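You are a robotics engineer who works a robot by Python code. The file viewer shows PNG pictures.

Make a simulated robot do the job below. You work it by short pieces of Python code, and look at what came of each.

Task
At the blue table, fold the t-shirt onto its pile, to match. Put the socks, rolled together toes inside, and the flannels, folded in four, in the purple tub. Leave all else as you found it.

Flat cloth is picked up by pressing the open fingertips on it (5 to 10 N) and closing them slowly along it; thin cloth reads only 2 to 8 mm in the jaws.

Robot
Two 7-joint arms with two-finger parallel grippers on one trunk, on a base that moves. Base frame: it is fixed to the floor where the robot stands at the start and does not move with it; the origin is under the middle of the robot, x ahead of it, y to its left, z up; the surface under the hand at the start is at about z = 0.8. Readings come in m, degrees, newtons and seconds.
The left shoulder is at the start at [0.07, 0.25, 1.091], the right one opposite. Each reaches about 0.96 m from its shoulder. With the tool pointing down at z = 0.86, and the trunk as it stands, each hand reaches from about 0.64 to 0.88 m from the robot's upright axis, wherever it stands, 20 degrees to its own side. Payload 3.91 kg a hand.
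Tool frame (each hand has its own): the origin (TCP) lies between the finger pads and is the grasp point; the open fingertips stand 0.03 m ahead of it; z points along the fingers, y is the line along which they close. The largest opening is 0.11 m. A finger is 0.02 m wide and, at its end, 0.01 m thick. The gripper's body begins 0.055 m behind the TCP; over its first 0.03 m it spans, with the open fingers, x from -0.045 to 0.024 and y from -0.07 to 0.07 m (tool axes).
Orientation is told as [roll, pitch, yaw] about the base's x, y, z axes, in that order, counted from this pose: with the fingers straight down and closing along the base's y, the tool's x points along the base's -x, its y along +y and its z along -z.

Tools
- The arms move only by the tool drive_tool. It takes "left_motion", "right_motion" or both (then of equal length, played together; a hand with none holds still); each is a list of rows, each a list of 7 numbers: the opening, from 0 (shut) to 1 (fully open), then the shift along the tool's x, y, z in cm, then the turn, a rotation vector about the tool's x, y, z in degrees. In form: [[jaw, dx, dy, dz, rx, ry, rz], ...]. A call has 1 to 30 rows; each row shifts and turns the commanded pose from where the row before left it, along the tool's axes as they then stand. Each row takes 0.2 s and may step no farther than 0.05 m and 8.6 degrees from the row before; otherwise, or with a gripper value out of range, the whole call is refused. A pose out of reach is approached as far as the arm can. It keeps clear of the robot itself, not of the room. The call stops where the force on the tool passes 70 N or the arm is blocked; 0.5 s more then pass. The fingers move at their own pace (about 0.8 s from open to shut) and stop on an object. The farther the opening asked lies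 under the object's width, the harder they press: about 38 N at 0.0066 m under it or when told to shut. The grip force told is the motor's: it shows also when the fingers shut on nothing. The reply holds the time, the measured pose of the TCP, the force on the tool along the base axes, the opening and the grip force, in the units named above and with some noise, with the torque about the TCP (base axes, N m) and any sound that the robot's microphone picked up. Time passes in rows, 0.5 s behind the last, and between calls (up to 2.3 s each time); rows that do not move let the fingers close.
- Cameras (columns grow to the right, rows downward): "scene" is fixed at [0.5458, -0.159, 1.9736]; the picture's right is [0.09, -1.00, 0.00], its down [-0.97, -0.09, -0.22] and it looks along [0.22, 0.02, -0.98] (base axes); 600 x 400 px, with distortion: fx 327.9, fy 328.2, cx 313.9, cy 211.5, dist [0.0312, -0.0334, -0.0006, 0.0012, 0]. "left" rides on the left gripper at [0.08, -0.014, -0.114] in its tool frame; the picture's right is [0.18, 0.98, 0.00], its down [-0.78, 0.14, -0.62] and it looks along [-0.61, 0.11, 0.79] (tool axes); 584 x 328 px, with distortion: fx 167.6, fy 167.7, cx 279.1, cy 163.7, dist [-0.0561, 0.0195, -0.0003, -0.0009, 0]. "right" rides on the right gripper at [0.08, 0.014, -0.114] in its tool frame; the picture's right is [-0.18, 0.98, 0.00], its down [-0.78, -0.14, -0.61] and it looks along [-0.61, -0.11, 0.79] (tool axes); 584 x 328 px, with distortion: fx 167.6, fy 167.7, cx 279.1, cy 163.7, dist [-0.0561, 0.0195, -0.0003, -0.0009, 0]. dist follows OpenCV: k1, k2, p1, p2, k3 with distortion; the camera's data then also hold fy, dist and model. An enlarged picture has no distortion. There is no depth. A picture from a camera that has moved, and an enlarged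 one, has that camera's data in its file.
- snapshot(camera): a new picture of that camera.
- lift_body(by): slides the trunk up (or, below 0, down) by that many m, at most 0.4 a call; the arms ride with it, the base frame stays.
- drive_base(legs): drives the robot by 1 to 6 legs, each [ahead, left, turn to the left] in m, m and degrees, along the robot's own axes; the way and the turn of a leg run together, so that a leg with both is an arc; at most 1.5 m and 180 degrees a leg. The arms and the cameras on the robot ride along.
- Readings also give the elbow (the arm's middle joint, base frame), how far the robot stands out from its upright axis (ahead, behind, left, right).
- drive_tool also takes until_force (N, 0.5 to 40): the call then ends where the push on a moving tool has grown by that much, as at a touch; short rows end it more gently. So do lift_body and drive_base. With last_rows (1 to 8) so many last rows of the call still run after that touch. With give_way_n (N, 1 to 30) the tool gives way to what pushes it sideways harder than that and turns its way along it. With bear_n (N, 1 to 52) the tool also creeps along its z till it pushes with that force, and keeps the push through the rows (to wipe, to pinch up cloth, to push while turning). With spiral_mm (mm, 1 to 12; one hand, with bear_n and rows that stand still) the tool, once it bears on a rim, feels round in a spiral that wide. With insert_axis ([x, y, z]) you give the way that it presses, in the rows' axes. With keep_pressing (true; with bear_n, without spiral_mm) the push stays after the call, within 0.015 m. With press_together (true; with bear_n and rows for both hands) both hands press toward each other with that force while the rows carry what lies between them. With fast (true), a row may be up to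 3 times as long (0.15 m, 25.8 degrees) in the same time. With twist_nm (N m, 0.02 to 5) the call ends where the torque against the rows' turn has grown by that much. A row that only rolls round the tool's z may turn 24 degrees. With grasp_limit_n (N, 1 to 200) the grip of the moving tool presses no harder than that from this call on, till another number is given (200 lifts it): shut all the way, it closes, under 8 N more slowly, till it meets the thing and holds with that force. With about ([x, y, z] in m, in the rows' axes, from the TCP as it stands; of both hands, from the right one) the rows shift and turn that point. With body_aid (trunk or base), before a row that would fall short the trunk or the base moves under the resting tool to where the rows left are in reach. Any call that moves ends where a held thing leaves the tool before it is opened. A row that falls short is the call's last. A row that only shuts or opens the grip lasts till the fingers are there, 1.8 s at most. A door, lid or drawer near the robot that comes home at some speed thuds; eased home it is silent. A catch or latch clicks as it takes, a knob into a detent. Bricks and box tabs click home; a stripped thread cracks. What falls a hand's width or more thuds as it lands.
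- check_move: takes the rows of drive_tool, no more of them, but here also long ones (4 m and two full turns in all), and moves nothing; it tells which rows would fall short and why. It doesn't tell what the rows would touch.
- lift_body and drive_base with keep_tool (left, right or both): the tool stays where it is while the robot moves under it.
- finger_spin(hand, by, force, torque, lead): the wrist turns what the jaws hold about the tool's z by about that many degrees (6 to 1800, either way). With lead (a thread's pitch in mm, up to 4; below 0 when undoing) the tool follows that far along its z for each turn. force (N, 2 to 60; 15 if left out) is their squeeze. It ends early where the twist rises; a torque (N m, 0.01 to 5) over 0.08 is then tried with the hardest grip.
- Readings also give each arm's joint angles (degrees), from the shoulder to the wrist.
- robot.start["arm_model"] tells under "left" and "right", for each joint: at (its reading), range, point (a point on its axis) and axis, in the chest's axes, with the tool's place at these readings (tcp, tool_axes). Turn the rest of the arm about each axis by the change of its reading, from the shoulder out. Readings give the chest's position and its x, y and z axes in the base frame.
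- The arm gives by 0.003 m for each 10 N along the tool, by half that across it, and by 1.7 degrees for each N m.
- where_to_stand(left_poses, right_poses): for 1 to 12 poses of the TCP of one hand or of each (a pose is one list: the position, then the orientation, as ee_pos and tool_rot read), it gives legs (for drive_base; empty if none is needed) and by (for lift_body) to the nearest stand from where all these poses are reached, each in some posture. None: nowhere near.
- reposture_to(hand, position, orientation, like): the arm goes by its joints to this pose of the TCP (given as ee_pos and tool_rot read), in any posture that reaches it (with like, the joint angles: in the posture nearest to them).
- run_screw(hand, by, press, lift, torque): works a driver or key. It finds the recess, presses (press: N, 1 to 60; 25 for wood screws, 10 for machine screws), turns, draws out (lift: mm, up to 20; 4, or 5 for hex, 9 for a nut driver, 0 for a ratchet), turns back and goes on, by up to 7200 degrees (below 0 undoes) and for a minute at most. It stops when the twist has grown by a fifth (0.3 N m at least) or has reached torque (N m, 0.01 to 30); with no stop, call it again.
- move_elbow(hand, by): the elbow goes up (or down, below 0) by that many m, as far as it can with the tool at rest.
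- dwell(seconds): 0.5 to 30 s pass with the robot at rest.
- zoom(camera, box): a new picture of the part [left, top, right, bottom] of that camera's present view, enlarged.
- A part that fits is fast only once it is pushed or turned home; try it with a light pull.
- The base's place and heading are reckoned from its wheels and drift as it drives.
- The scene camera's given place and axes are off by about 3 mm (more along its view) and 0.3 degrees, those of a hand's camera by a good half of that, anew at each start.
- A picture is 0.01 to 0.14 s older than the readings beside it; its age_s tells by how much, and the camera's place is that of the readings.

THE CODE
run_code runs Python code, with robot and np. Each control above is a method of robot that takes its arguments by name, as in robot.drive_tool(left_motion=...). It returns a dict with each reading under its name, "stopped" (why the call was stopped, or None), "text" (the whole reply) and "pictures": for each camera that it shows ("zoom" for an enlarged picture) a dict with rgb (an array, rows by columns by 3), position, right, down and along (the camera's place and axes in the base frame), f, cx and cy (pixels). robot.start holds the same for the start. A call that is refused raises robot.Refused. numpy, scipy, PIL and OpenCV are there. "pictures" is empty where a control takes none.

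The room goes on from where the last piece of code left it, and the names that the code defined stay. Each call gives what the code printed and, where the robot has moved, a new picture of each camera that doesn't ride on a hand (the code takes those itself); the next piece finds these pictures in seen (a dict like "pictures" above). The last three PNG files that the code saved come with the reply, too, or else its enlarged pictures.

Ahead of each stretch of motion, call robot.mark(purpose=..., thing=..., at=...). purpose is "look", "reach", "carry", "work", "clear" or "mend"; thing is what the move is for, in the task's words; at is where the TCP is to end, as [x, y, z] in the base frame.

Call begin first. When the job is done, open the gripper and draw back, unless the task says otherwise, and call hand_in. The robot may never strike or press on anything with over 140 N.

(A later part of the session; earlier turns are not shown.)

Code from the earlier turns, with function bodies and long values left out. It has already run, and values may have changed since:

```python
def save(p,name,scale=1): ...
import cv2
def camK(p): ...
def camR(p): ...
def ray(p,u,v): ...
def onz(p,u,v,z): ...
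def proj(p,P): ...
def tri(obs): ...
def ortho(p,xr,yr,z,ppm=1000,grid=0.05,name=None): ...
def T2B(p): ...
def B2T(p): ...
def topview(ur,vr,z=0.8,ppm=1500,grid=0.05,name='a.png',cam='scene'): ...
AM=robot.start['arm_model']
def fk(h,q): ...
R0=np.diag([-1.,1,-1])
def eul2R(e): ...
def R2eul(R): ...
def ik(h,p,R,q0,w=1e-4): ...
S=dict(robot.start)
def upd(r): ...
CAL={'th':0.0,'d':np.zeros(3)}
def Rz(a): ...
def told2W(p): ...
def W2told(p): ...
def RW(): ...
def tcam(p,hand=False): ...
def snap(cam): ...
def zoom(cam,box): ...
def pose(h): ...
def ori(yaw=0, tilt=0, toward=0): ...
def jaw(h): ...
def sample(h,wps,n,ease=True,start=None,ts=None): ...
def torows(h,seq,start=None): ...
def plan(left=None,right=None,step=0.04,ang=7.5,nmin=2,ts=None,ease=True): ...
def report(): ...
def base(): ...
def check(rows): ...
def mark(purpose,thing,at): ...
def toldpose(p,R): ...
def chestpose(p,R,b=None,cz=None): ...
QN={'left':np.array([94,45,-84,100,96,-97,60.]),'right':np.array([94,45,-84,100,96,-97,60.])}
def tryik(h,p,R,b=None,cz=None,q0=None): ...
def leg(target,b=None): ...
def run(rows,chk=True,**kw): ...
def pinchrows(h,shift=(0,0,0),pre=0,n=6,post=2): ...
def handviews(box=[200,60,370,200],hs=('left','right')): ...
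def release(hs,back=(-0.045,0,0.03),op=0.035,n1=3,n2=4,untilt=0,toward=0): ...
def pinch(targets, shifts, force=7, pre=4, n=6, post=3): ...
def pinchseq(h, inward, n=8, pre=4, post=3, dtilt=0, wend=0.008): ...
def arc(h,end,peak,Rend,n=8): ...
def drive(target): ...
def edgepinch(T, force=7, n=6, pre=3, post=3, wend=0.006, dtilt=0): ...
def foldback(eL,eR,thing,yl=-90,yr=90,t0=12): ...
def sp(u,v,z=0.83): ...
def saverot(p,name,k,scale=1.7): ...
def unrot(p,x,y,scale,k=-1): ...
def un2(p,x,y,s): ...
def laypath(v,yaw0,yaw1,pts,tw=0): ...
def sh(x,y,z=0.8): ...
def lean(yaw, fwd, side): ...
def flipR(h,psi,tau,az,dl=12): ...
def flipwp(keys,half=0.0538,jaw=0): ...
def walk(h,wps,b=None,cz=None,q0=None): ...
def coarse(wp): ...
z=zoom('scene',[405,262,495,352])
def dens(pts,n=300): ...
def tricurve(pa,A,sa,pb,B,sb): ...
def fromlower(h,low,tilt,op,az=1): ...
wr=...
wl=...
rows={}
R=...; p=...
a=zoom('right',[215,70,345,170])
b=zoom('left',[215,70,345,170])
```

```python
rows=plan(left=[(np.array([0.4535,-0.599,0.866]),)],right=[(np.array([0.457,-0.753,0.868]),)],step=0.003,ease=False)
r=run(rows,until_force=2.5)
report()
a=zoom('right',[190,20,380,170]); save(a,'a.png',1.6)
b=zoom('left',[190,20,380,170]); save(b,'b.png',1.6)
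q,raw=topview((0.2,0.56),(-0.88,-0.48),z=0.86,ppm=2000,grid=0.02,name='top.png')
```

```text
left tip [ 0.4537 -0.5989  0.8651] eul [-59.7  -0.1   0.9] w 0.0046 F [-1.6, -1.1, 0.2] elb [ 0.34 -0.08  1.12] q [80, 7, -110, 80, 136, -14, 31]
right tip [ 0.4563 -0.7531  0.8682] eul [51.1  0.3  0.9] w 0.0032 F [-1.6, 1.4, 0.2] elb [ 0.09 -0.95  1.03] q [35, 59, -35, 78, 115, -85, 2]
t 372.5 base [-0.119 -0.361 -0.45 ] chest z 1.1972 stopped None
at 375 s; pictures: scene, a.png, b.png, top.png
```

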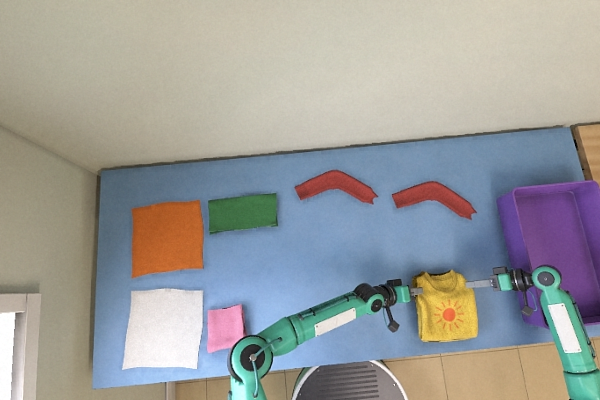

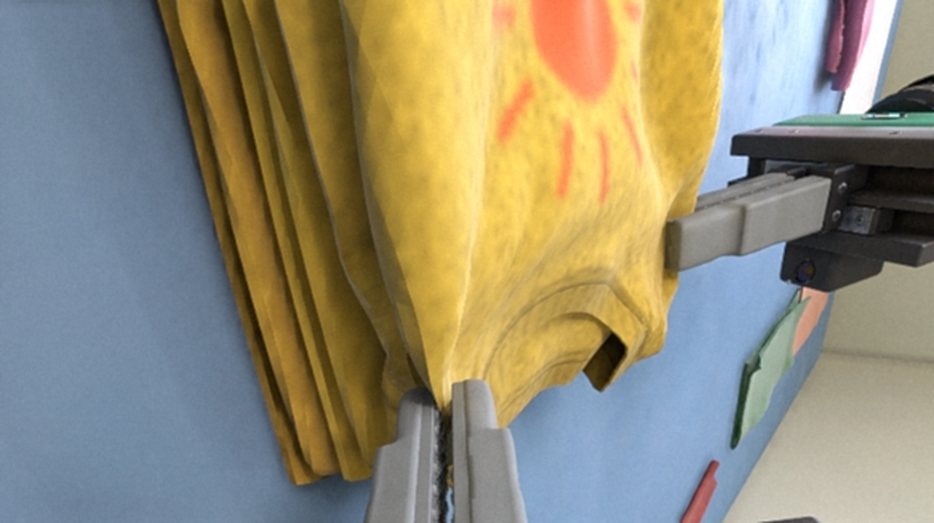

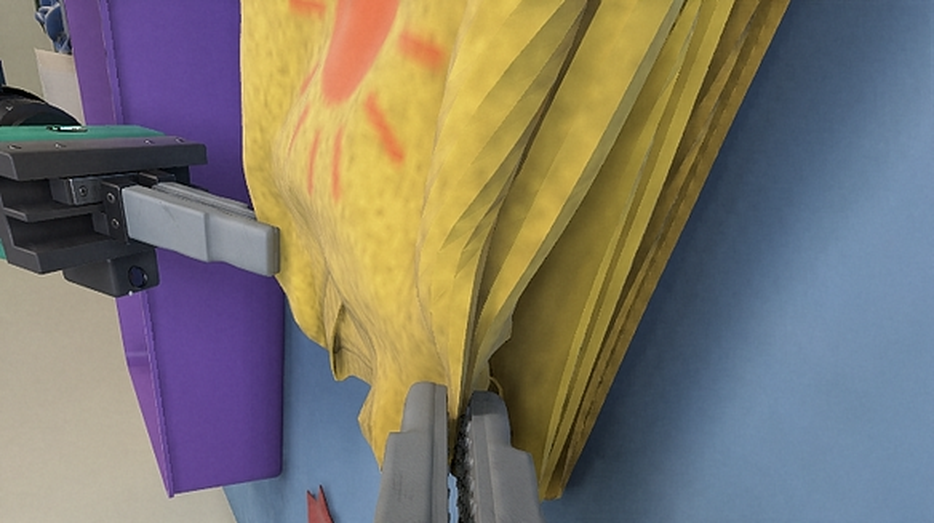

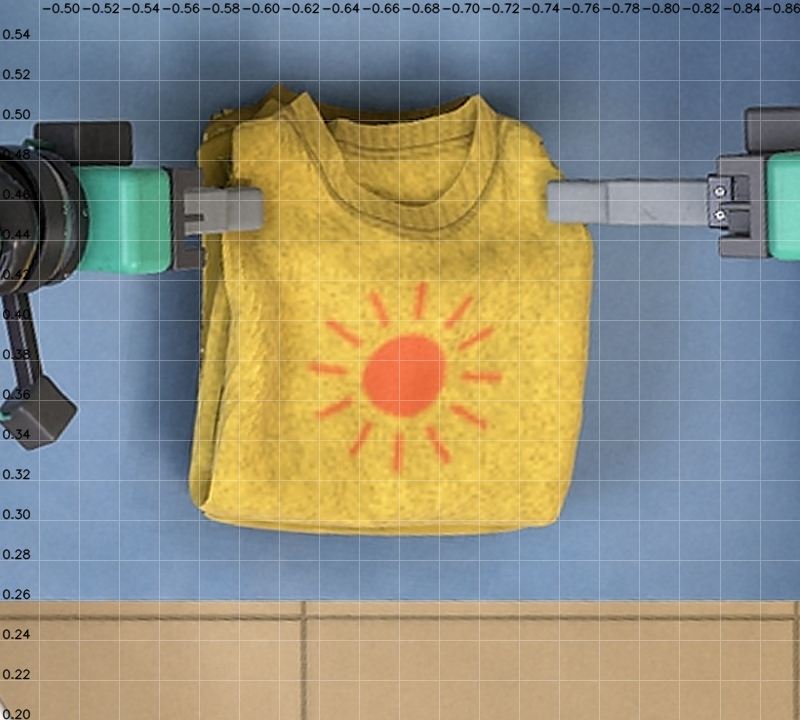

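```python
rows=plan(left=[(np.array([0.4535,-0.5965,0.8425]),)],right=[(np.array([0.4565,-0.7545,0.8545]),)],step=0.004,ease=False)
r=run(rows,until_force=4)
report()
handviews([190,20,380,170])
```

```text
>> ["stopped in row 6 (left hand): the force on the tool changed by as much as was asked; the commanded pose now lies on the row's line, as far along as the tool got"]
STOPPED stopped in row 6 (left hand): the force on the tool changed by as much as was asked; the commanded pose now lies on the row's line, as far along as the tool got
left tip [ 0.4529 -0.5979  0.852 ] eul [-60.   -0.1   0.8] w 0.0049 F [-1.1, -1.2, 2.0] elb [ 0.34 -0.08  1.11] q [78, 7, -109, 79, 135, -15, 30]
right tip [ 0.4567 -0.7541  0.859 ] eul [51.2  0.3  1.1] w 0.0032 F [-1.7, 1.3, 1.0] elb [ 0.09 -0.94  1.02] q [35, 58, -35, 77, 115, -85, 1]
t 379.9 base [-0.119 -0.361 -0.45 ] chest z 1.1972 stopped stopped in row 6 (left hand): the force on the tool changed by as much as was asked; the commanded pose now lies on the row's line, as far along as the tool got
at 380 s; pictures: scene, a.png, b.png
```

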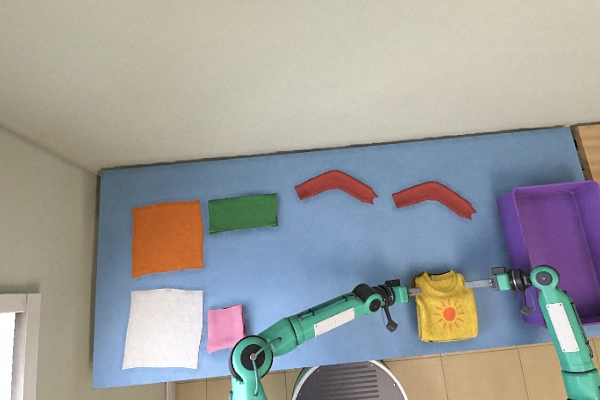

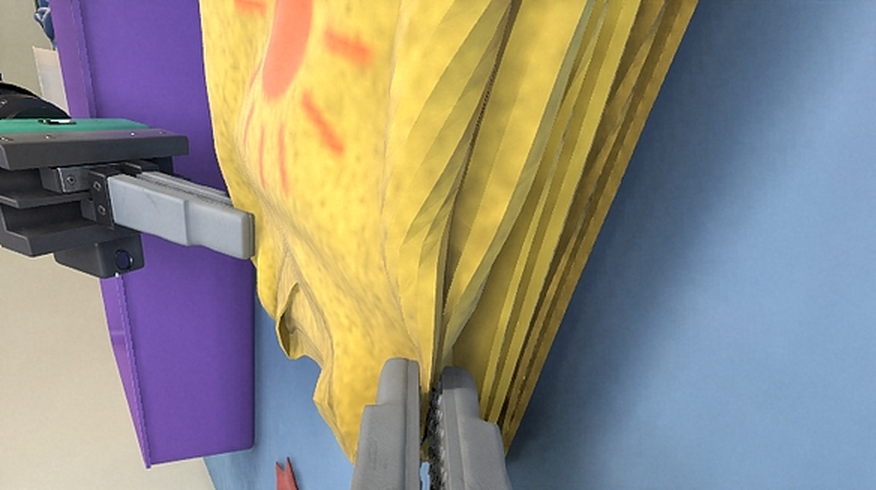

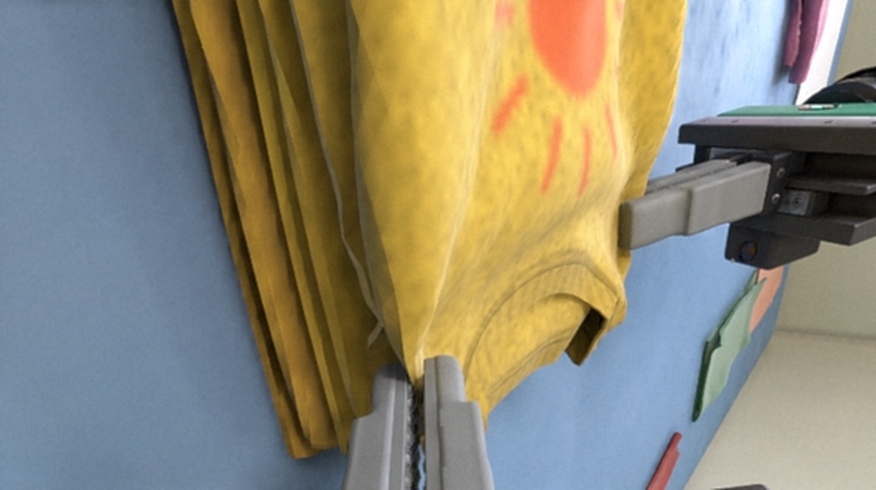

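```python
pL=pose('left')[0];pR=pose('right')[0]
d=np.array([-0.003,0.038,0])
rows=plan(left=[(pL+[0,0.002,-0.001],),(pL+d+[-0.001,0,-0.001],)],right=[(pR+[0,0.002,-0.002],),(pR+d+[0.001,0,-0.002],)],step=0.006)
r=run(rows)
report()
handviews([170,0,400,170])
q,raw=topview((0.2,0.56),(-0.85,-0.45),z=0.84,ppm=2000,grid=0.02,name='top.png')
```

```text
left tip [ 0.449  -0.5605  0.8512] eul [-60.   -0.1   1. ] w 0.0049 F [-0.5, -3.1, 3.4] elb [ 0.34 -0.04  1.1 ] q [77, 13, -108, 83, 134, -15, 29]
right tip [ 0.4537 -0.7163  0.8566] eul [51.2  0.3  0.9] w 0.0032 F [-1.2, 0.8, 1.4] elb [ 0.09 -0.94  1.02] q [34, 57, -36, 82, 114, -81, 5]
t 382.0 base [-0.119 -0.361 -0.45 ] chest z 1.1972 stopped None
at 382 s; pictures: scene, a.png, b.png, top.png
```

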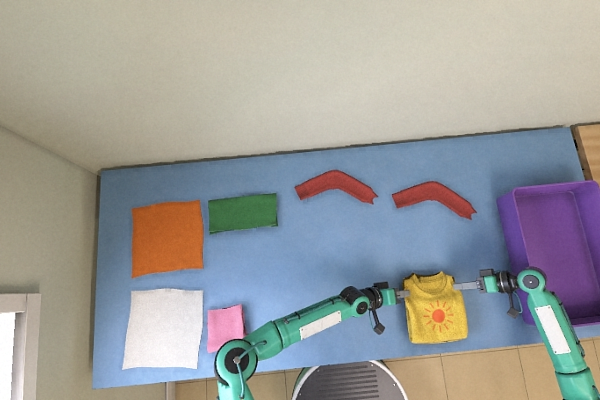

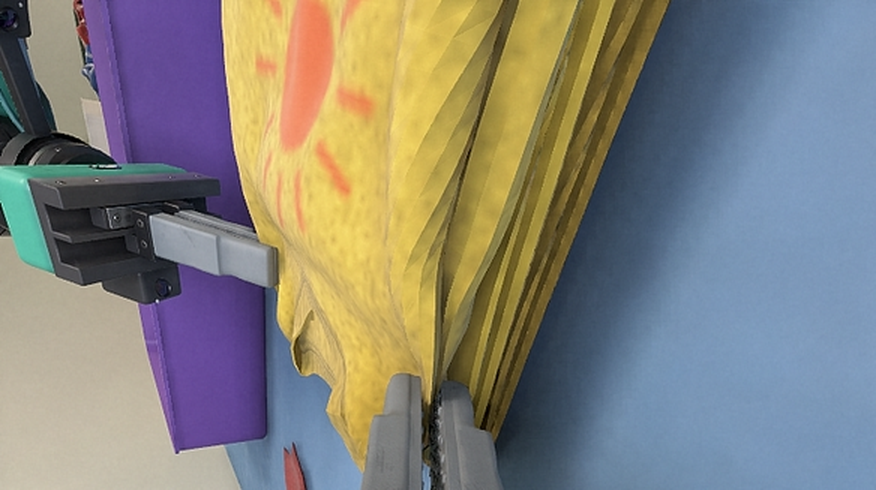

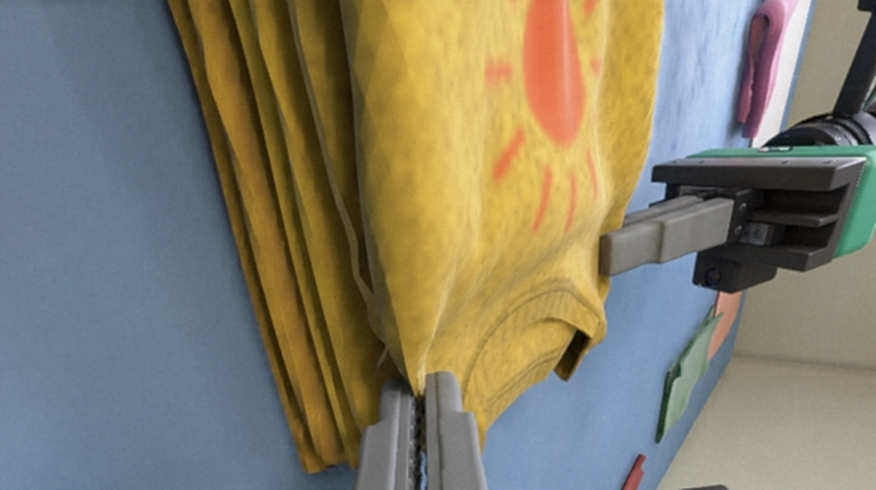

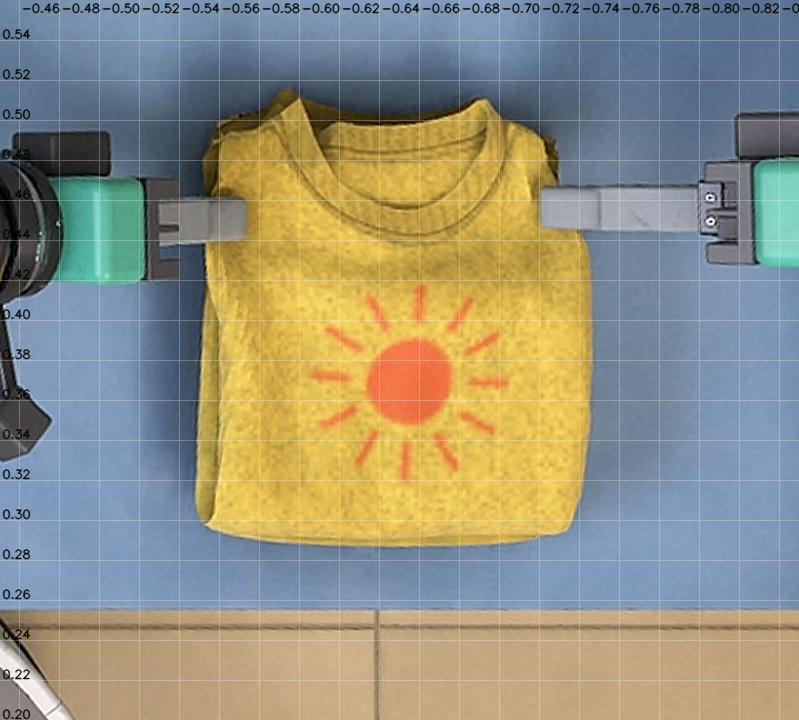

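```python
mark('clear','t-shirt',[0.45,-0.51,0.90])
rows={}
for h,sg in(('left',1),('right',-1)):
    p,R=pose(h); s=np.array([0,sg,0.]); j=0.018/0.11; up=np.array([0,0,1.]); z0=0.011 if h=='left' else 0.009
    seq=[(p+up*z0*0.5,R,0),(p+up*z0,R,0),(p+up*z0,R,j),(p+up*z0,R,j),(p+up*(z0+0.002)+s*0.005,R,j),(p+up*(z0+0.005)+s*0.014,R,j),(p+up*(z0+0.009)+s*0.025,R,j),(p+up*(z0+0.016)+s*0.037,R,j),(p+up*(z0+0.03)+s*0.047,R,j),(p+up*(z0+0.045)+s*0.052,R,j)]
    rows[h]=torows(h,seq)
r=run(rows)
report()
handviews([150,0,440,170])
q,raw=topview((0.2,0.56),(-0.85,-0.45),z=0.84,ppm=2000,grid=0.02,name='top.png')
```

```text
left tip [ 0.4483 -0.5076  0.9071] eul [-59.8   0.    1. ] w 0.0177 F [-1.3, -0.4, -0.1] elb [0.33 0.01 1.16] q [85, 20, -110, 93, 136, -16, 32]
right tip [ 0.4543 -0.7681  0.9112] eul [51.1  0.1  1. ] w 0.0183 F [-1.6, 0.8, 0.3] elb [ 0.08 -0.95  1.04] q [36, 61, -33, 79, 117, -88, 5]
t 385.1 base [-0.119 -0.361 -0.45 ] chest z 1.1972 stopped None
at 385 s; pictures: scene, a.png, b.png, top.png
```

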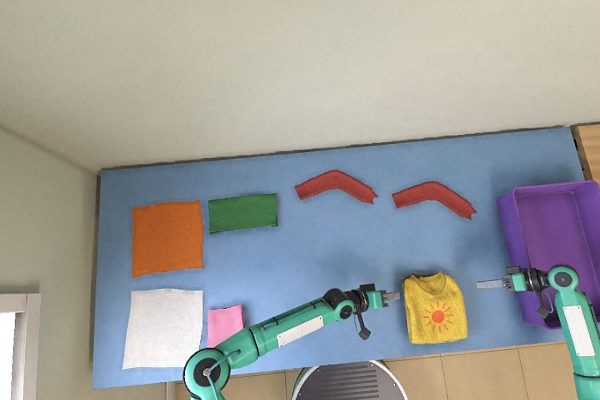

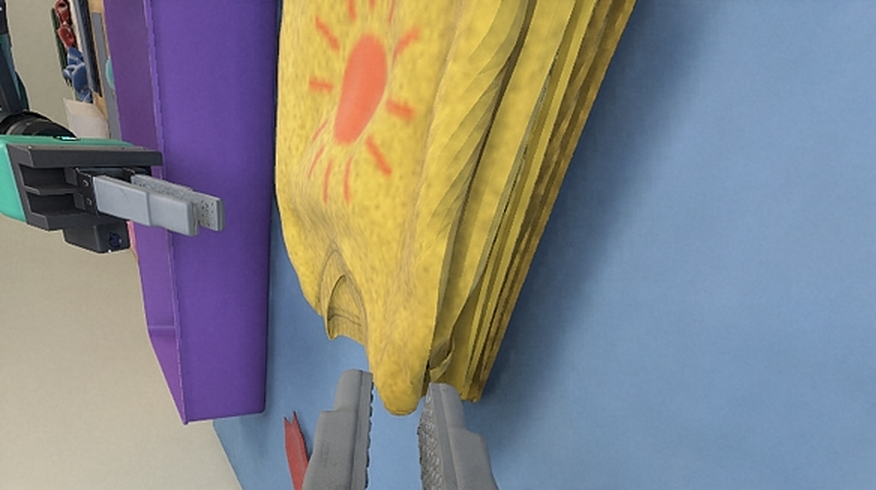

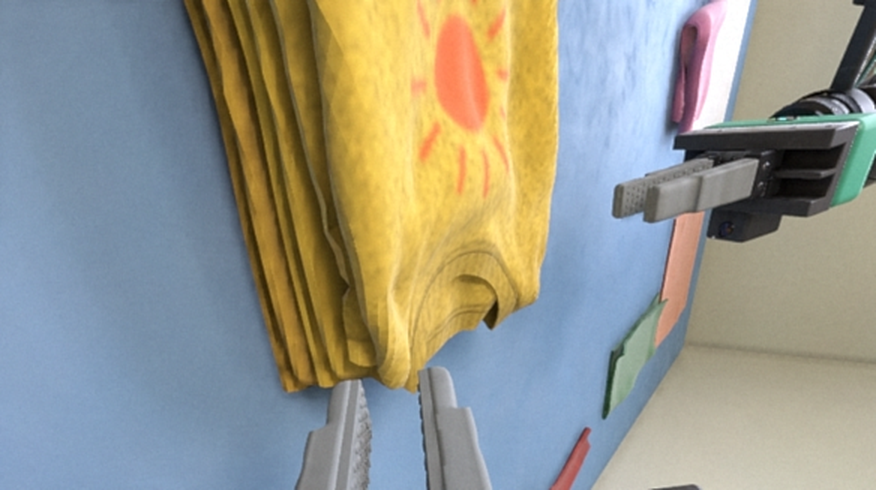

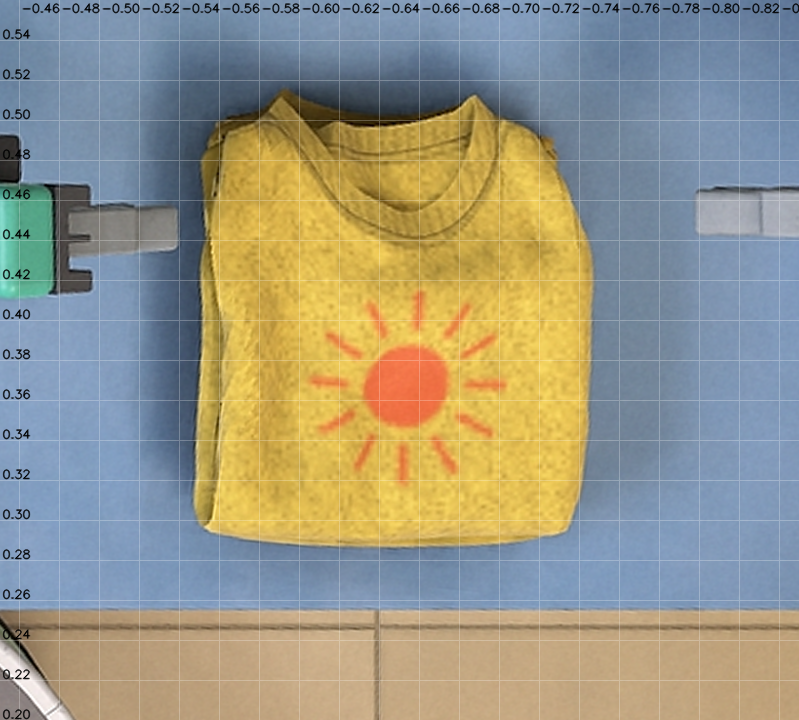

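```python
q,raw=topview((0.64,0.96),(-0.92,-0.16),z=0.805,ppm=1600,grid=0.05,name='top.png')
za=zoom('scene',[288,150,385,220]); save(za,'a.png',1.8)
zb=zoom('scene',[385,162,482,232]); save(zb,'b.png',1.8)
```

```text
at 385 s; pictures: top.png, a.png, b.png
```

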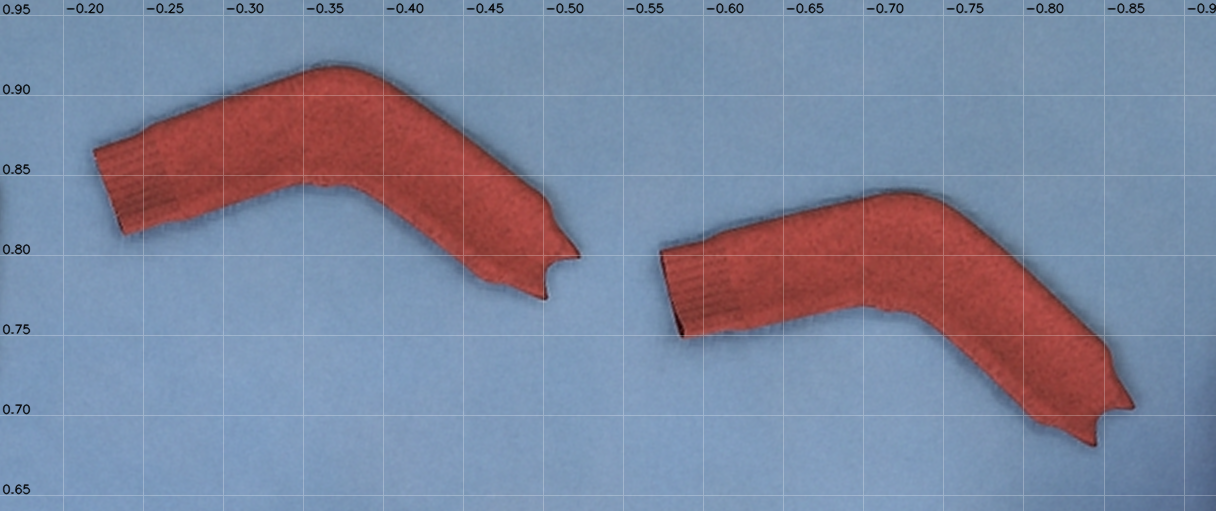

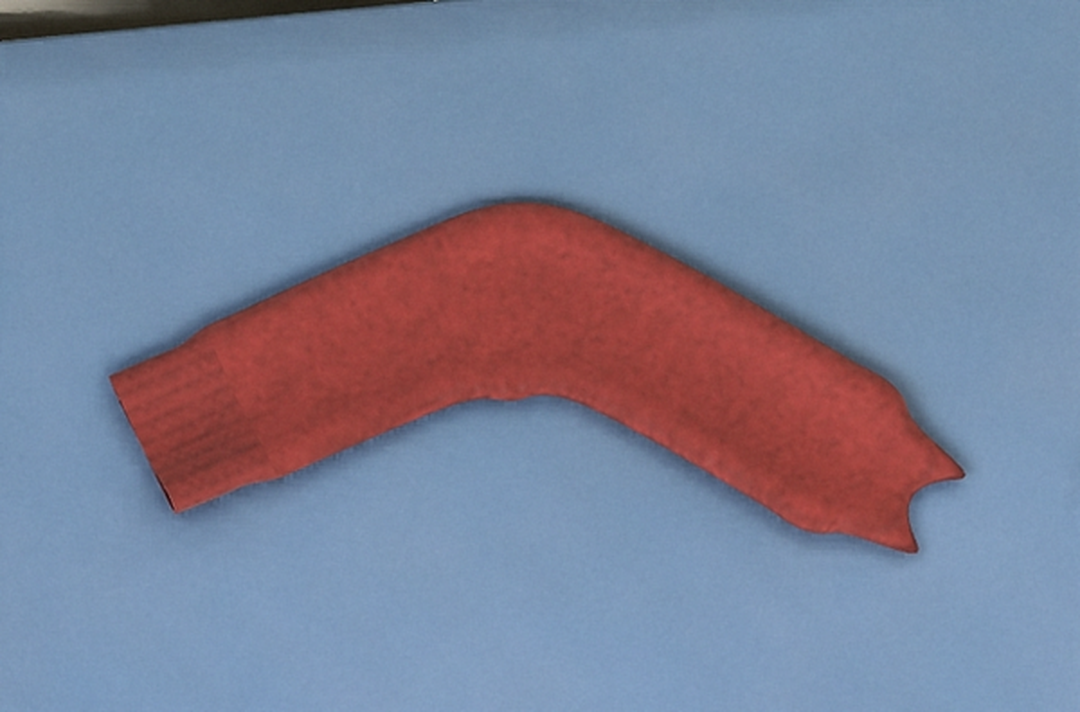

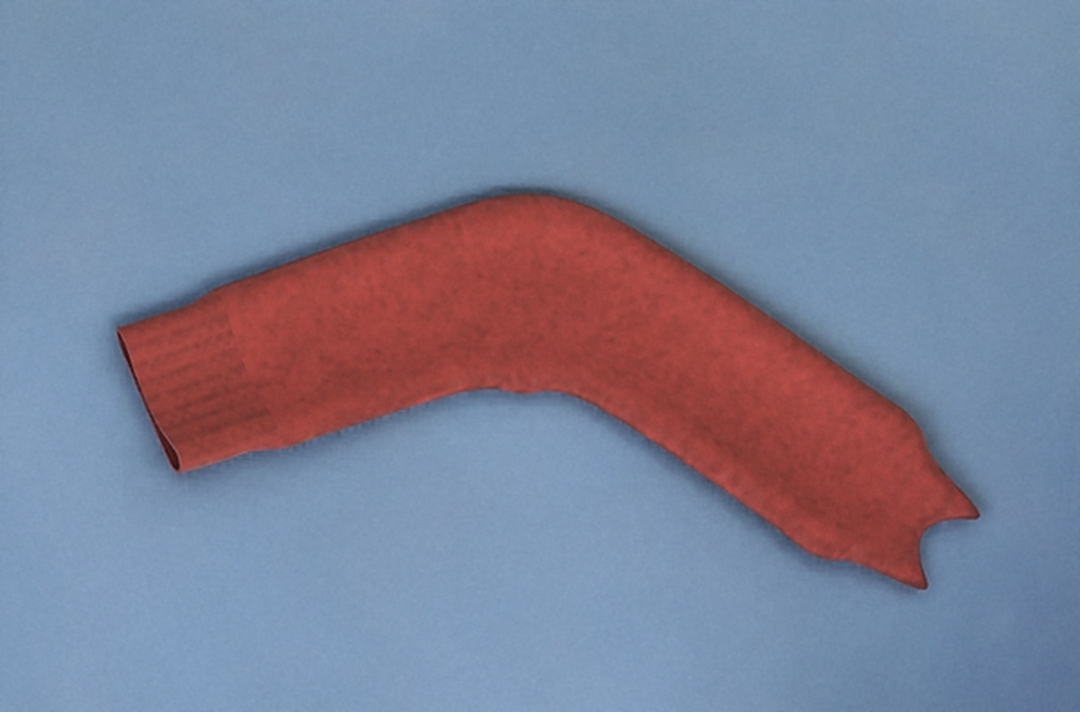

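```python
def redmask(raw):
    r=raw.astype(int); return ((r[...,0]-r[...,2]>25)&(r[...,0]-r[...,1]>40)).astype(np.uint8)
def contours(raw,ur,vr,ppm,mask):
    cs,_=cv2.findContours(mask,cv2.RETR_EXTERNAL,cv2.CHAIN_APPROX_NONE)
    return [np.stack([ur[1]-(c[:,0,1]+.5)/ppm,vr[1]-(c[:,0,0]+.5)/ppm],1) for c in cs if len(c)>150]
cs=contours(raw,(0.64,0.96),(-0.92,-0.16),1600,redmask(raw)); cs.sort(key=lambda c:-c[:,1].mean()); CA,CB=cs
from scipy.spatial import cKDTree
def icp(A,B,th0=0):
    # B -> A
    th=np.radians(th0); R=np.array([[np.cos(th),-np.sin(th)],[np.sin(th),np.cos(th)]]); t=A.mean(0)-R@B.mean(0); T=cKDTree(A)
    for i in range(60):
        X=B@R.T+t; d,j=T.query(X); Y=A[j]; H=(B-B.mean(0)).T@(Y-Y.mean(0)); th=np.arctan2(H[0,1]-H[1,0],H[0,0]+H[1,1])
        R=np.array([[np.cos(th),-np.sin(th)],[np.sin(th),np.cos(th)]]); t=Y.mean(0)-R@B.mean(0)
    return np.degrees(th),R,t,d.mean()
thBA,RBA,tBA,e=icp(CA,CB); print(thBA,tBA,e)
def strokeR(h,al,th,lam=0,side=None):
    sg=(1 if h=='left' else -1) if side is None else side
    return ori(0,th,al)@R0@ori(al-90*sg,lam,al-90*sg)
print(np.allclose(R0@R0,np.eye(3)))
def scan(h,b,cz,P,al,lam=0,side=None,q0=None):
    out=[];q=QN[h] if q0 is None else q0
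    for th in(0,26,52,26,0,-26,-52):
        q,e,el=tryik(h,np.array(P),strokeR(h,al,th,lam,side),np.array(b,float),cz,q)
        if abs(th)==52 or not out: out.append((th,round(float(e),3),q.round().astype(int).tolist()))
    return out
for h in('left','right'):
  for al,P in((-26,(0.35,-0.28,0.82)),(0,(0.47,-0.33,0.82)),(26,(0.56,-0.3,0.83))):
    print(h,al,scan(h,(-0.05,-0.32,0),1.19,P,al,25))
```

```text
5.934055454539818 [0.00807631 0.26864588] 0.00033457202439287693
True
left -26 [(0, 0.0, [69, 39, -95, 119, 83, -62, -38]), (52, 0.0, [37, 52, -84, 133, 8, -38, -29]), (-52, 0.0, [60, 21, -84, 84, 115, -103, -38])]
left 0 [(0, 0.0, [72, 30, -93, 103, 79, -58, -17]), (52, 0.0, [53, 33, -94, 120, -2, -62, 4]), (-52, 0.0, [59, 15, -73, 63, 114, -98, -31])]
left 26 [(0, 0.0, [74, 30, -93, 96, 74, -56, 4]), (52, 0.0, [69, 23, -105, 109, 6, -79, 29]), (-52, 0.0, [58, 20, -67, 60, 116, -85, -22])]
right -26 [(0, 0.0, [70, 26, -101, 125, 48, -65, 42]), (52, 0.0, [70, 3, -123, 124, 9, -110, 53]), (-52, 0.0, [51, 32, -79, 102, 109, -60, -1])]
right 0 [(0, 0.0, [71, 33, -93, 105, 80, -58, -19]), (52, 0.0, [52, 36, -92, 122, -2, -61, 2]), (-52, 0.0, [59, 17, -73, 65, 114, -98, -32])]
right 26 [(0, 0.0, [70, 19, -83, 76, 94, -74, -63]), (52, 0.0, [49, 34, -73, 103, 45, -34, -59]), (-52, 0.025, [77, -15, -141, 13, 162, -113, -78])]
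at 385 s; pictures: none, as the robot has not moved
```

```python
def margin(h,q):
    rg=np.array(AM[h]['range']); return float(np.minimum(q-rg[:,0],rg[:,1]-q).min())
def evalplace(h,b,cz,toe,a0,lam=0,side=None,verbose=False):
    d0=np.array([np.cos(np.radians(a0)),np.sin(np.radians(a0))]); d1=np.array([np.cos(np.radians(a0+52)),np.sin(np.radians(a0+52))])
    def at(s): return np.r_[np.array(toe)+d0*min(s,0.168)+d1*max(0,s-0.168),0.825]
    items=[(0.02,a0,30),(0.08,a0,-52),(0.06,a0,52),(0.14,a0,-52),(0.135,a0+26,52),(0.22,a0+26,-52),(0.23,a0+52,50),(0.29,a0+52,-50)]
    q=QN[h]; worst=0; mm=99; wmin=9
    q,e,el=tryik(h,at(0.02),strokeR(h,a0,0,lam,side),np.array(b,float),cz,q)
    for s,al,th in items:
        q,e,el=tryik(h,at(s),strokeR(h,al,0,lam,side),np.array(b,float),cz,q)
        R=strokeR(h,al,th,lam,side)
        q,e,el=tryik(h,at(s),R,np.array(b,float),cz,q); worst=max(worst,e); mm=min(mm,margin(h,q))
        wr=at(s)-0.22*R[:,2]; wmin=min(wmin,np.hypot(wr[0]-b[0],wr[1]-b[1]))
        if verbose: print(s,al,th,round(float(e),3),q.round().astype(int).tolist(),el.round(2),wr.round(2))
    return round(float(worst),3),round(mm),round(wmin,2)
for a0 in(55,30,5,-26):
    for toe in((0.42,-0.42),(0.5,-0.42),(0.46,-0.33),(0.54,-0.40)):
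        print(a0,toe,'L',evalplace('left',(0.07,-0.52,0),1.19,toe,a0),'R',evalplace('right',(0.07,-0.52,0),1.19,toe,a0))
print(S['stands out'])
```

```text
55 (0.42, -0.42) L (0.0, 2, np.float64(0.29)) R (0.182, 2, np.float64(0.29))
55 (0.5, -0.42) L (0.0, 2, np.float64(0.37)) R (0.181, 2, np.float64(0.37))
55 (0.46, -0.33) L (0.0, 2, np.float64(0.34)) R (0.247, 2, np.float64(0.34))
55 (0.54, -0.4) L (0.0, 2, np.float64(0.41)) R (0.198, 2, np.float64(0.41))
30 (0.42, -0.42) L (0.0, 2, np.float64(0.26)) R (0.162, 2, np.float64(0.26))
30 (0.5, -0.42) L (0.0, 2, np.float64(0.33)) R (0.177, 2, np.float64(0.33))
30 (0.46, -0.33) L (0.0, 2, np.float64(0.32)) R (0.232, 2, np.float64(0.32))
30 (0.54, -0.4) L (0.0, 2, np.float64(0.38)) R (0.2, 2, np.float64(0.38))
5 (0.42, -0.42) L (0.0, 2, np.float64(0.25)) R (0.12, 2, np.float64(0.25))
5 (0.5, -0.42) L (0.0, 2, np.float64(0.33)) R (0.152, 2, np.float64(0.33))
5 (0.46, -0.33) L (0.0, 2, np.float64(0.33)) R (0.191, 2, np.float64(0.33))
5 (0.54, -0.4) L (0.006, 2, np.float64(0.37)) R (0.181, 2, np.float64(0.37))
-26 (0.42, -0.42) L (0.002, 2, np.float64(0.29)) R (0.05, 2, np.float64(0.29))
-26 (0.5, -0.42) L (0.029, 2, np.float64(0.36)) R (0.099, 2, np.float64(0.36))
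-26 (0.46, -0.33) L (0.0, 2, np.float64(0.36)) R (0.113, 2, np.float64(0.36))
-26 (0.54, -0.4) L (0.056, 2, np.float64(0.41)) R (0.131, 2, np.float64(0.41))
[0.62, 0.29, 0.45, 0.67]
at 385 s; pictures: none, as the robot has not moved
```

```python
# centre lines from the outlines
def fitdir(C,p0,p1,s0,s1):
    p0=np.array(p0);p1=np.array(p1);d=(p1-p0)/np.linalg.norm(p1-p0);n=np.array([-d[1],d[0]]);pts=[]
    for s in np.linspace(s0,s1,8):
        m=(np.abs((C-p0)@d-s)<0.001)&(np.abs((C-p0)@n)<0.05); o=(C[m]-p0)@n; pts.append((s,(o.max()+o.min())/2,o.max()-o.min()))
    pts=np.array(pts);k=np.polyfit(pts[:,0],pts[:,1],1); dd=d+n*k[0]; dd/=np.linalg.norm(dd)
    return p0+n*k[1],dd,pts[:,2].mean()
cB,dleg,w1=fitdir(CB,(0.776,-0.581),(0.803,-0.725),0.02,0.11); tB,dfoot,w2=fitdir(CB,(0.694,-0.857),(0.803,-0.725),0.045,0.13)
print(cB,np.degrees(np.arctan2(*(-dleg)[::-1])),w1,tB,np.degrees(np.arctan2(*dfoot[::-1])),w2)
k=np.linalg.solve(np.stack([dleg,-dfoot],1),tB-cB); print('lengths',k,'heel',cB+dleg*k[0])
gL=cB+dleg*0.05+np.array([-dleg[1],dleg[0]])*0.007; gR=tB+dfoot*0.055+np.array([dfoot[1],-dfoot[0]])*0.007
aL=np.degrees(np.arctan2(*(-dleg)[::-1]))-90; aR=np.degrees(np.arctan2(*dfoot[::-1]))-90
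gLA=RBA@gL+tBA; gRA=RBA@gR+tBA
print(gL,gR,gLA,gRA,aL,aR)
for cz in(1.197,1.12):
  for tilt in(0,12):
    print('cz',cz,'tilt',tilt)
    for h,g,gA,a_ in(('left',gL,gLA,aL),('right',gR,gRA,aR)):
        walk(h,[(np.r_[g,0.805],ori(a_,tilt,a_)),(np.r_[gA,0.81],ori(a_+thBA,tilt,a_+thBA))],b=np.array([0.08,-0.50,0]),cz=cz)
```

```text
[ 0.77547488 -0.58109846] 102.99121335159238 0.061554290379002015 [ 0.69473206 -0.85760451] 47.23797868779502 0.06364110124914782
lengths [0.15539801 0.17037444] heel [ 0.8104086  -0.73251899]
[ 0.79353579 -0.62824508] [ 0.73721384 -0.82197729] [ 0.8623103  -0.27419407] [ 0.82631891 -0.47271095] 12.991213351592378 -42.76202131220498
cz 1.197 tilt 0
left [ 0.794 -0.628  0.805] err 0.0002 q [79, -21, -111, 19, 102, -75, 53] el [ 0.5  -0.41  1.12] wr [ 0.79 -0.63  1.03] camz 0.949
left [ 0.862 -0.274  0.81 ] err 0.0 q [84, 17, -111, 43, 103, -71, 43] el [ 0.53 -0.15  1.15] wr [ 0.86 -0.27  1.03] camz 0.954
right [ 0.737 -0.822  0.805] err 0.0 q [51, 39, -53, 80, 60, -94, 73] el [ 0.4  -0.99  1.01] wr [ 0.73 -0.82  1.03] camz 0.949
right [ 0.826 -0.473  0.81 ] err 0.0 q [68, -8, -61, 33, 52, -87, 73] el [ 0.51 -0.68  1.06] wr [ 0.82 -0.47  1.03] camz 0.954
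cz 1.197 tilt 12
left [ 0.794 -0.628  0.805] err 0.0 q [91, -20, -139, 41, 119, -56, 69] el [ 0.52 -0.4   1.19] wr [ 0.74 -0.64  1.02] camz 0.929
left [ 0.862 -0.274  0.81 ] err 0.0 q [97, 14, -143, 58, 118, -46, 54] el [ 0.54 -0.16  1.23] wr [ 0.82 -0.29  1.03] camz 0.934
right [ 0.737 -0.822  0.805] err 0.0 q [47, 39, -51, 88, 46, -94, 77] el [ 0.39 -0.99  0.99] wr [ 0.7  -0.79  1.02] camz 0.929
right [ 0.826 -0.473  0.81 ] err 0.0 q [63, -7, -60, 44, 37, -89, 80] el [ 0.5  -0.69  1.03] wr [ 0.79 -0.45  1.03] camz 0.934
cz 1.12 tilt 0
left [ 0.794 -0.628  0.805] err 0.0 q [92, -19, -129, 31, 127, -73, 56] el [ 0.52 -0.39  1.12] wr [ 0.79 -0.63  1.03] camz 0.949
left [ 0.862 -0.274  0.81 ] err 0.0 q [98, 16, -133, 49, 125, -67, 42] el [ 0.53 -0.16  1.16] wr [ 0.86 -0.27  1.03] camz 0.954
right [ 0.737 -0.822  0.805] err 0.0 q [57, 41, -51, 84, 64, -101, 75] el [ 0.41 -1.    0.96] wr [ 0.73 -0.82  1.03] camz 0.949
right [ 0.826 -0.473  0.81 ] err 0.0 q [72, -5, -61, 40, 55, -95, 76] el [ 0.53 -0.7   1.01] wr [ 0.82 -0.47  1.03] camz 0.954
cz 1.12 tilt 12
left [ 0.794 -0.628  0.805] err 0.0 q [100, -18, -137, 48, 123, -59, 69] el [ 0.52 -0.39  1.17] wr [ 0.74 -0.64  1.02] camz 0.929
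left [ 0.862 -0.274  0.81 ] err 0.0 q [105, 16, -143, 63, 120, -50, 53] el [ 0.52 -0.15  1.21] wr [ 0.82 -0.29  1.03] camz 0.934
right [ 0.737 -0.822  0.805] err 0.0 q [53, 41, -50, 92, 51, -101, 78] el [ 0.4  -1.    0.94] wr [ 0.7  -0.79  1.02] camz 0.929
right [ 0.826 -0.473  0.81 ] err 0.0 q [68, -5, -60, 50, 42, -96, 82] el [ 0.52 -0.7   0.99] wr [ 0.79 -0.45  1.03] camz 0.934
at 385 s; pictures: none, as the robot has not moved
```

```python
mark('reach','socks',[gL[0],gL[1],0.81])
bt=np.array([0.08,-0.53,0.]); off=np.r_[bt[:2]-base()[:2],0]
RL=ori(aL,8,aL);RR=ori(aR,8,aR)
hL=np.r_[gL,0.915]-np.array([0.015,0,0]); hR=np.r_[gR,0.915]-np.array([0.012,-0.008,0])
j=0.026/0.11
rows=plan(left=[(hL-off+[0,0,0.0],RL,j)],right=[(np.array([0.48,-0.73,0.928]),ori(-15,30,80),j),(hR-off,RR,j)],step=0.04,ang=8)
r=run(rows); report()
```

```text
left tip [ 0.5806 -0.4586  0.9142] eul [-0.2 -7.9 13.2] w 0.0267 F [-0.3, 0.4, -0.3] elb [ 0.34 -0.18  1.27] q [101, -8, -124, 58, 112, -65, 73]
right tip [ 0.5263 -0.6452  0.9142] eul [ -0.1  -7.9 -42.9] w 0.0244 F [-0.1, 0.1, -0.2] elb [ 0.23 -0.86  1.06] q [62, 41, -58, 94, 61, -102, 85]
t 388.6 base [-0.119 -0.361 -0.45 ] chest z 1.1975 stopped None
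at 389 s; pictures: scene
```

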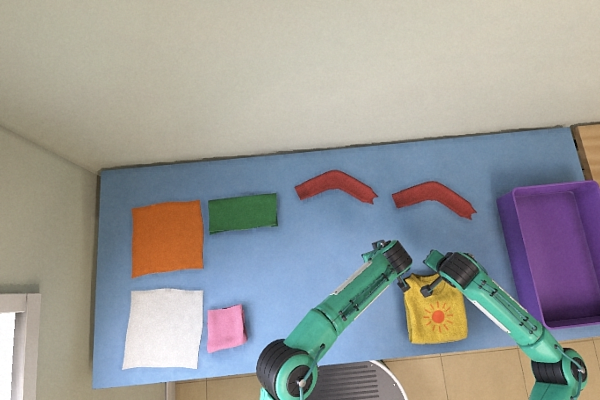

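```python
r=drive([0.08,-0.53,0]); report()
pl=snap('left');pr=snap('right')
for nm,p in(('l',pl),('r',pr)):
    o=ortho(p,(0.66,0.94),(-0.92,-0.52),0.805,1600,0.05,'o%s.png'%nm)
    c=contours(o,(0.66,0.94),(-0.92,-0.52),1600,redmask(o)); c=np.vstack(c)
    T=cKDTree(CB); t=np.zeros(2)
    for it in range(40):
        d,i=T.query(c+t); m=d<max(0.003,np.percentile(d,60)); t+=(CB[i][m]-(c+t)[m]).mean(0)
    print(nm,'shift hand->scene',t.round(4),d[m].mean().round(4),m.sum())
print(CAL)
```

```text
left tip [ 0.7845 -0.6176  0.9164] eul [-0.4 -8.  14. ] w 0.0267 F [-0.3, 0.1, 0.5] elb [ 0.54 -0.35  1.27] q [102, -8, -124, 58, 112, -65, 73]
right tip [ 0.7319 -0.8056  0.916 ] eul [ -0.1  -8.  -42. ] w 0.0244 F [0.3, 0.4, -0.3] elb [ 0.44 -1.03  1.06] q [62, 41, -58, 94, 61, -103, 86]
t 390.6 base [ 0.085 -0.53   0.25 ] chest z 1.1977 stopped None
l shift hand->scene [0.0001 0.    ] 0.0006 773
r shift hand->scene [-0.0001  0.0007] 0.0006 800
{'th': 0.0, 'd': array([-0.0015,  0.0075,  0.    ])}
at 391 s; pictures: scene, ol.png, or.png
```

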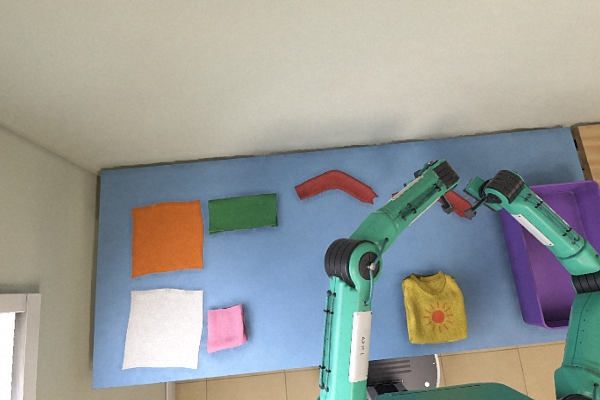

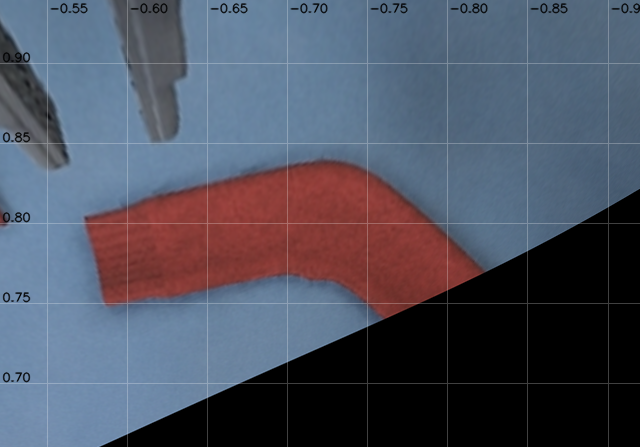

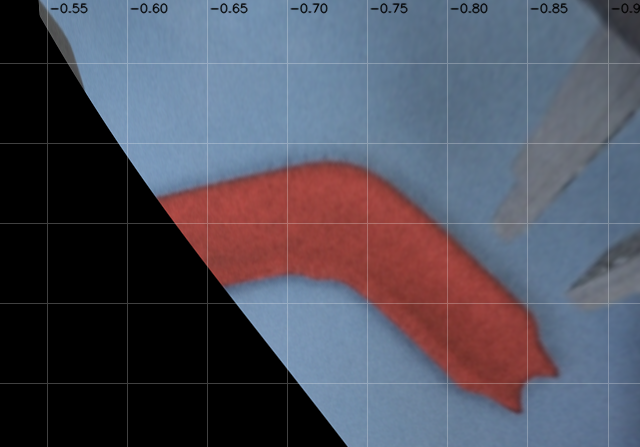

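```python
rows=plan(left=[(np.r_[gL,0.813],RL,j)],right=[(np.r_[gR,0.813],RR,j)],step=0.025)
r=run(rows); report()
r=run({h:pinchrows(h,pre=4,n=5,post=2) for h in('left','right')},chk=False,bear_n=7); report()
handviews([190,60,370,190])
```

```text
left tip [ 0.7949 -0.6299  0.8109] eul [-0.2 -8.  13. ] w 0.0267 F [-0.2, -0.2, 0.2] elb [ 0.54 -0.37  1.17] q [88, -11, -120, 46, 102, -64, 70]
right tip [ 0.7384 -0.8236  0.8113] eul [ -0.2  -7.8 -42.6] w 0.0244 F [-0.4, 0.0, 0.0] elb [ 0.42 -1.03  1.02] q [55, 41, -61, 88, 56, -92, 83]
t 392.3 base [ 0.085 -0.531  0.25 ] chest z 1.1969 stopped None
left tip [ 0.796  -0.6301  0.8024] eul [-0.3 -8.  12.9] w 0.0032 F [-0.5, -1.2, 6.4] elb [ 0.54 -0.37  1.16] q [86, -12, -120, 45, 101, -64, 69]
right tip [ 0.7398 -0.8242  0.8044] eul [ -0.1  -8.  -43. ] w 0.002 F [-0.5, 1.2, 6.3] elb [ 0.42 -1.03  1.02] q [54, 41, -61, 88, 55, -91, 83]
t 395.9 base [ 0.085 -0.531  0.25 ] chest z 1.1968 stopped None
at 396 s; pictures: scene, a.png, b.png
```

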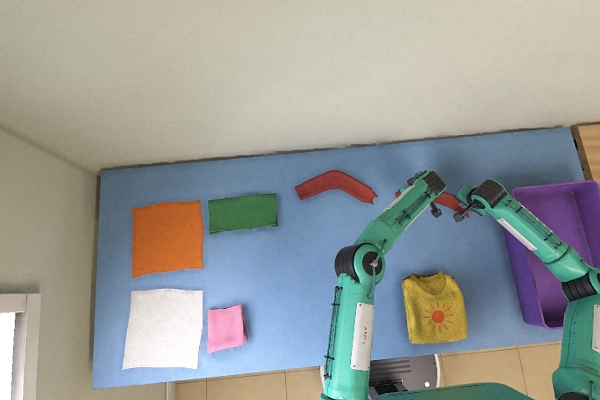

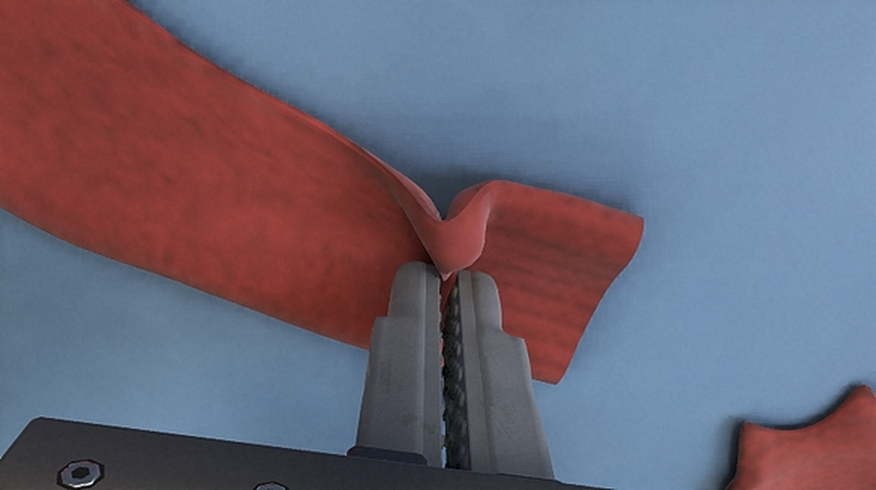

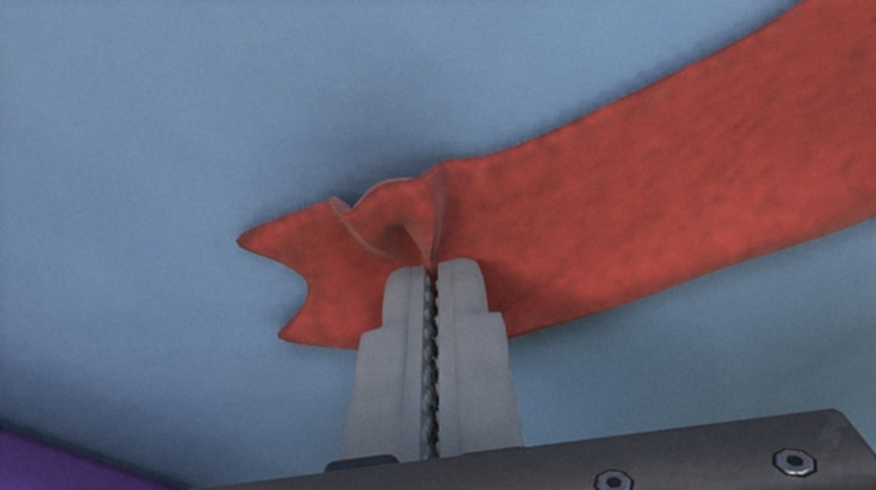

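```python
dlA=RBA@dleg; dfA=RBA@dfoot
tL=np.r_[gLA+dlA*0.010,0.0]; tR=np.r_[gRA+dfA*0.010,0.0]
RLA=ori(aL+thBA,8,aL+thBA);RRA=ori(aR+thBA,8,aR+thBA)
mark('carry','socks',[tL[0],tL[1],0.812])
pL=pose('left')[0];pR=pose('right')[0]
wl=[(pL+np.r_[dleg*0.008,0.05]+[0,0.01,0],),((pL+tL)/2*[1,1,0]+[0,0,0.905],),(tL+[0.005,0,0.895],RLA)]
wr=[(pR+np.r_[dfoot*0.008,0.05]+[0,0.01,0],),((pR+tR)/2*[1,1,0]+[0,0,0.905]+np.r_[dfoot*0.004,0],),(tR+[0.005,0,0.895],RRA)]
rows=plan(left=wl,right=wr,step=0.04,ts=[0.2,0.6,1])
r=run(rows); report()
pl=snap('left');pr=snap('right'); save(pl,'l.png',2);save(pr,'r.png',2)
q,raw=topview((0.66,0.98),(-0.6,-0.16),z=0.805,ppm=1800,grid=0.05,name='top.png')
```

```text
left tip [ 0.8698 -0.2833  0.8945] eul [ 0.3 -7.7 19.2] w 0.0032 F [-0.4, -0.2, -0.1] elb [ 0.52 -0.13  1.23] q [97, 23, -120, 59, 103, -66, 52]
right tip [ 0.8359 -0.4649  0.8918] eul [ -0.2  -7.9 -36.8] w 0.002 F [-0.5, 0.1, -0.1] elb [ 0.54 -0.7   1.1 ] q [74, -8, -66, 41, 52, -93, 82]
t 401.1 base [ 0.085 -0.531  0.25 ] chest z 1.1978 stopped None
at 401 s; pictures: scene, l.png, r.png, top.png
```

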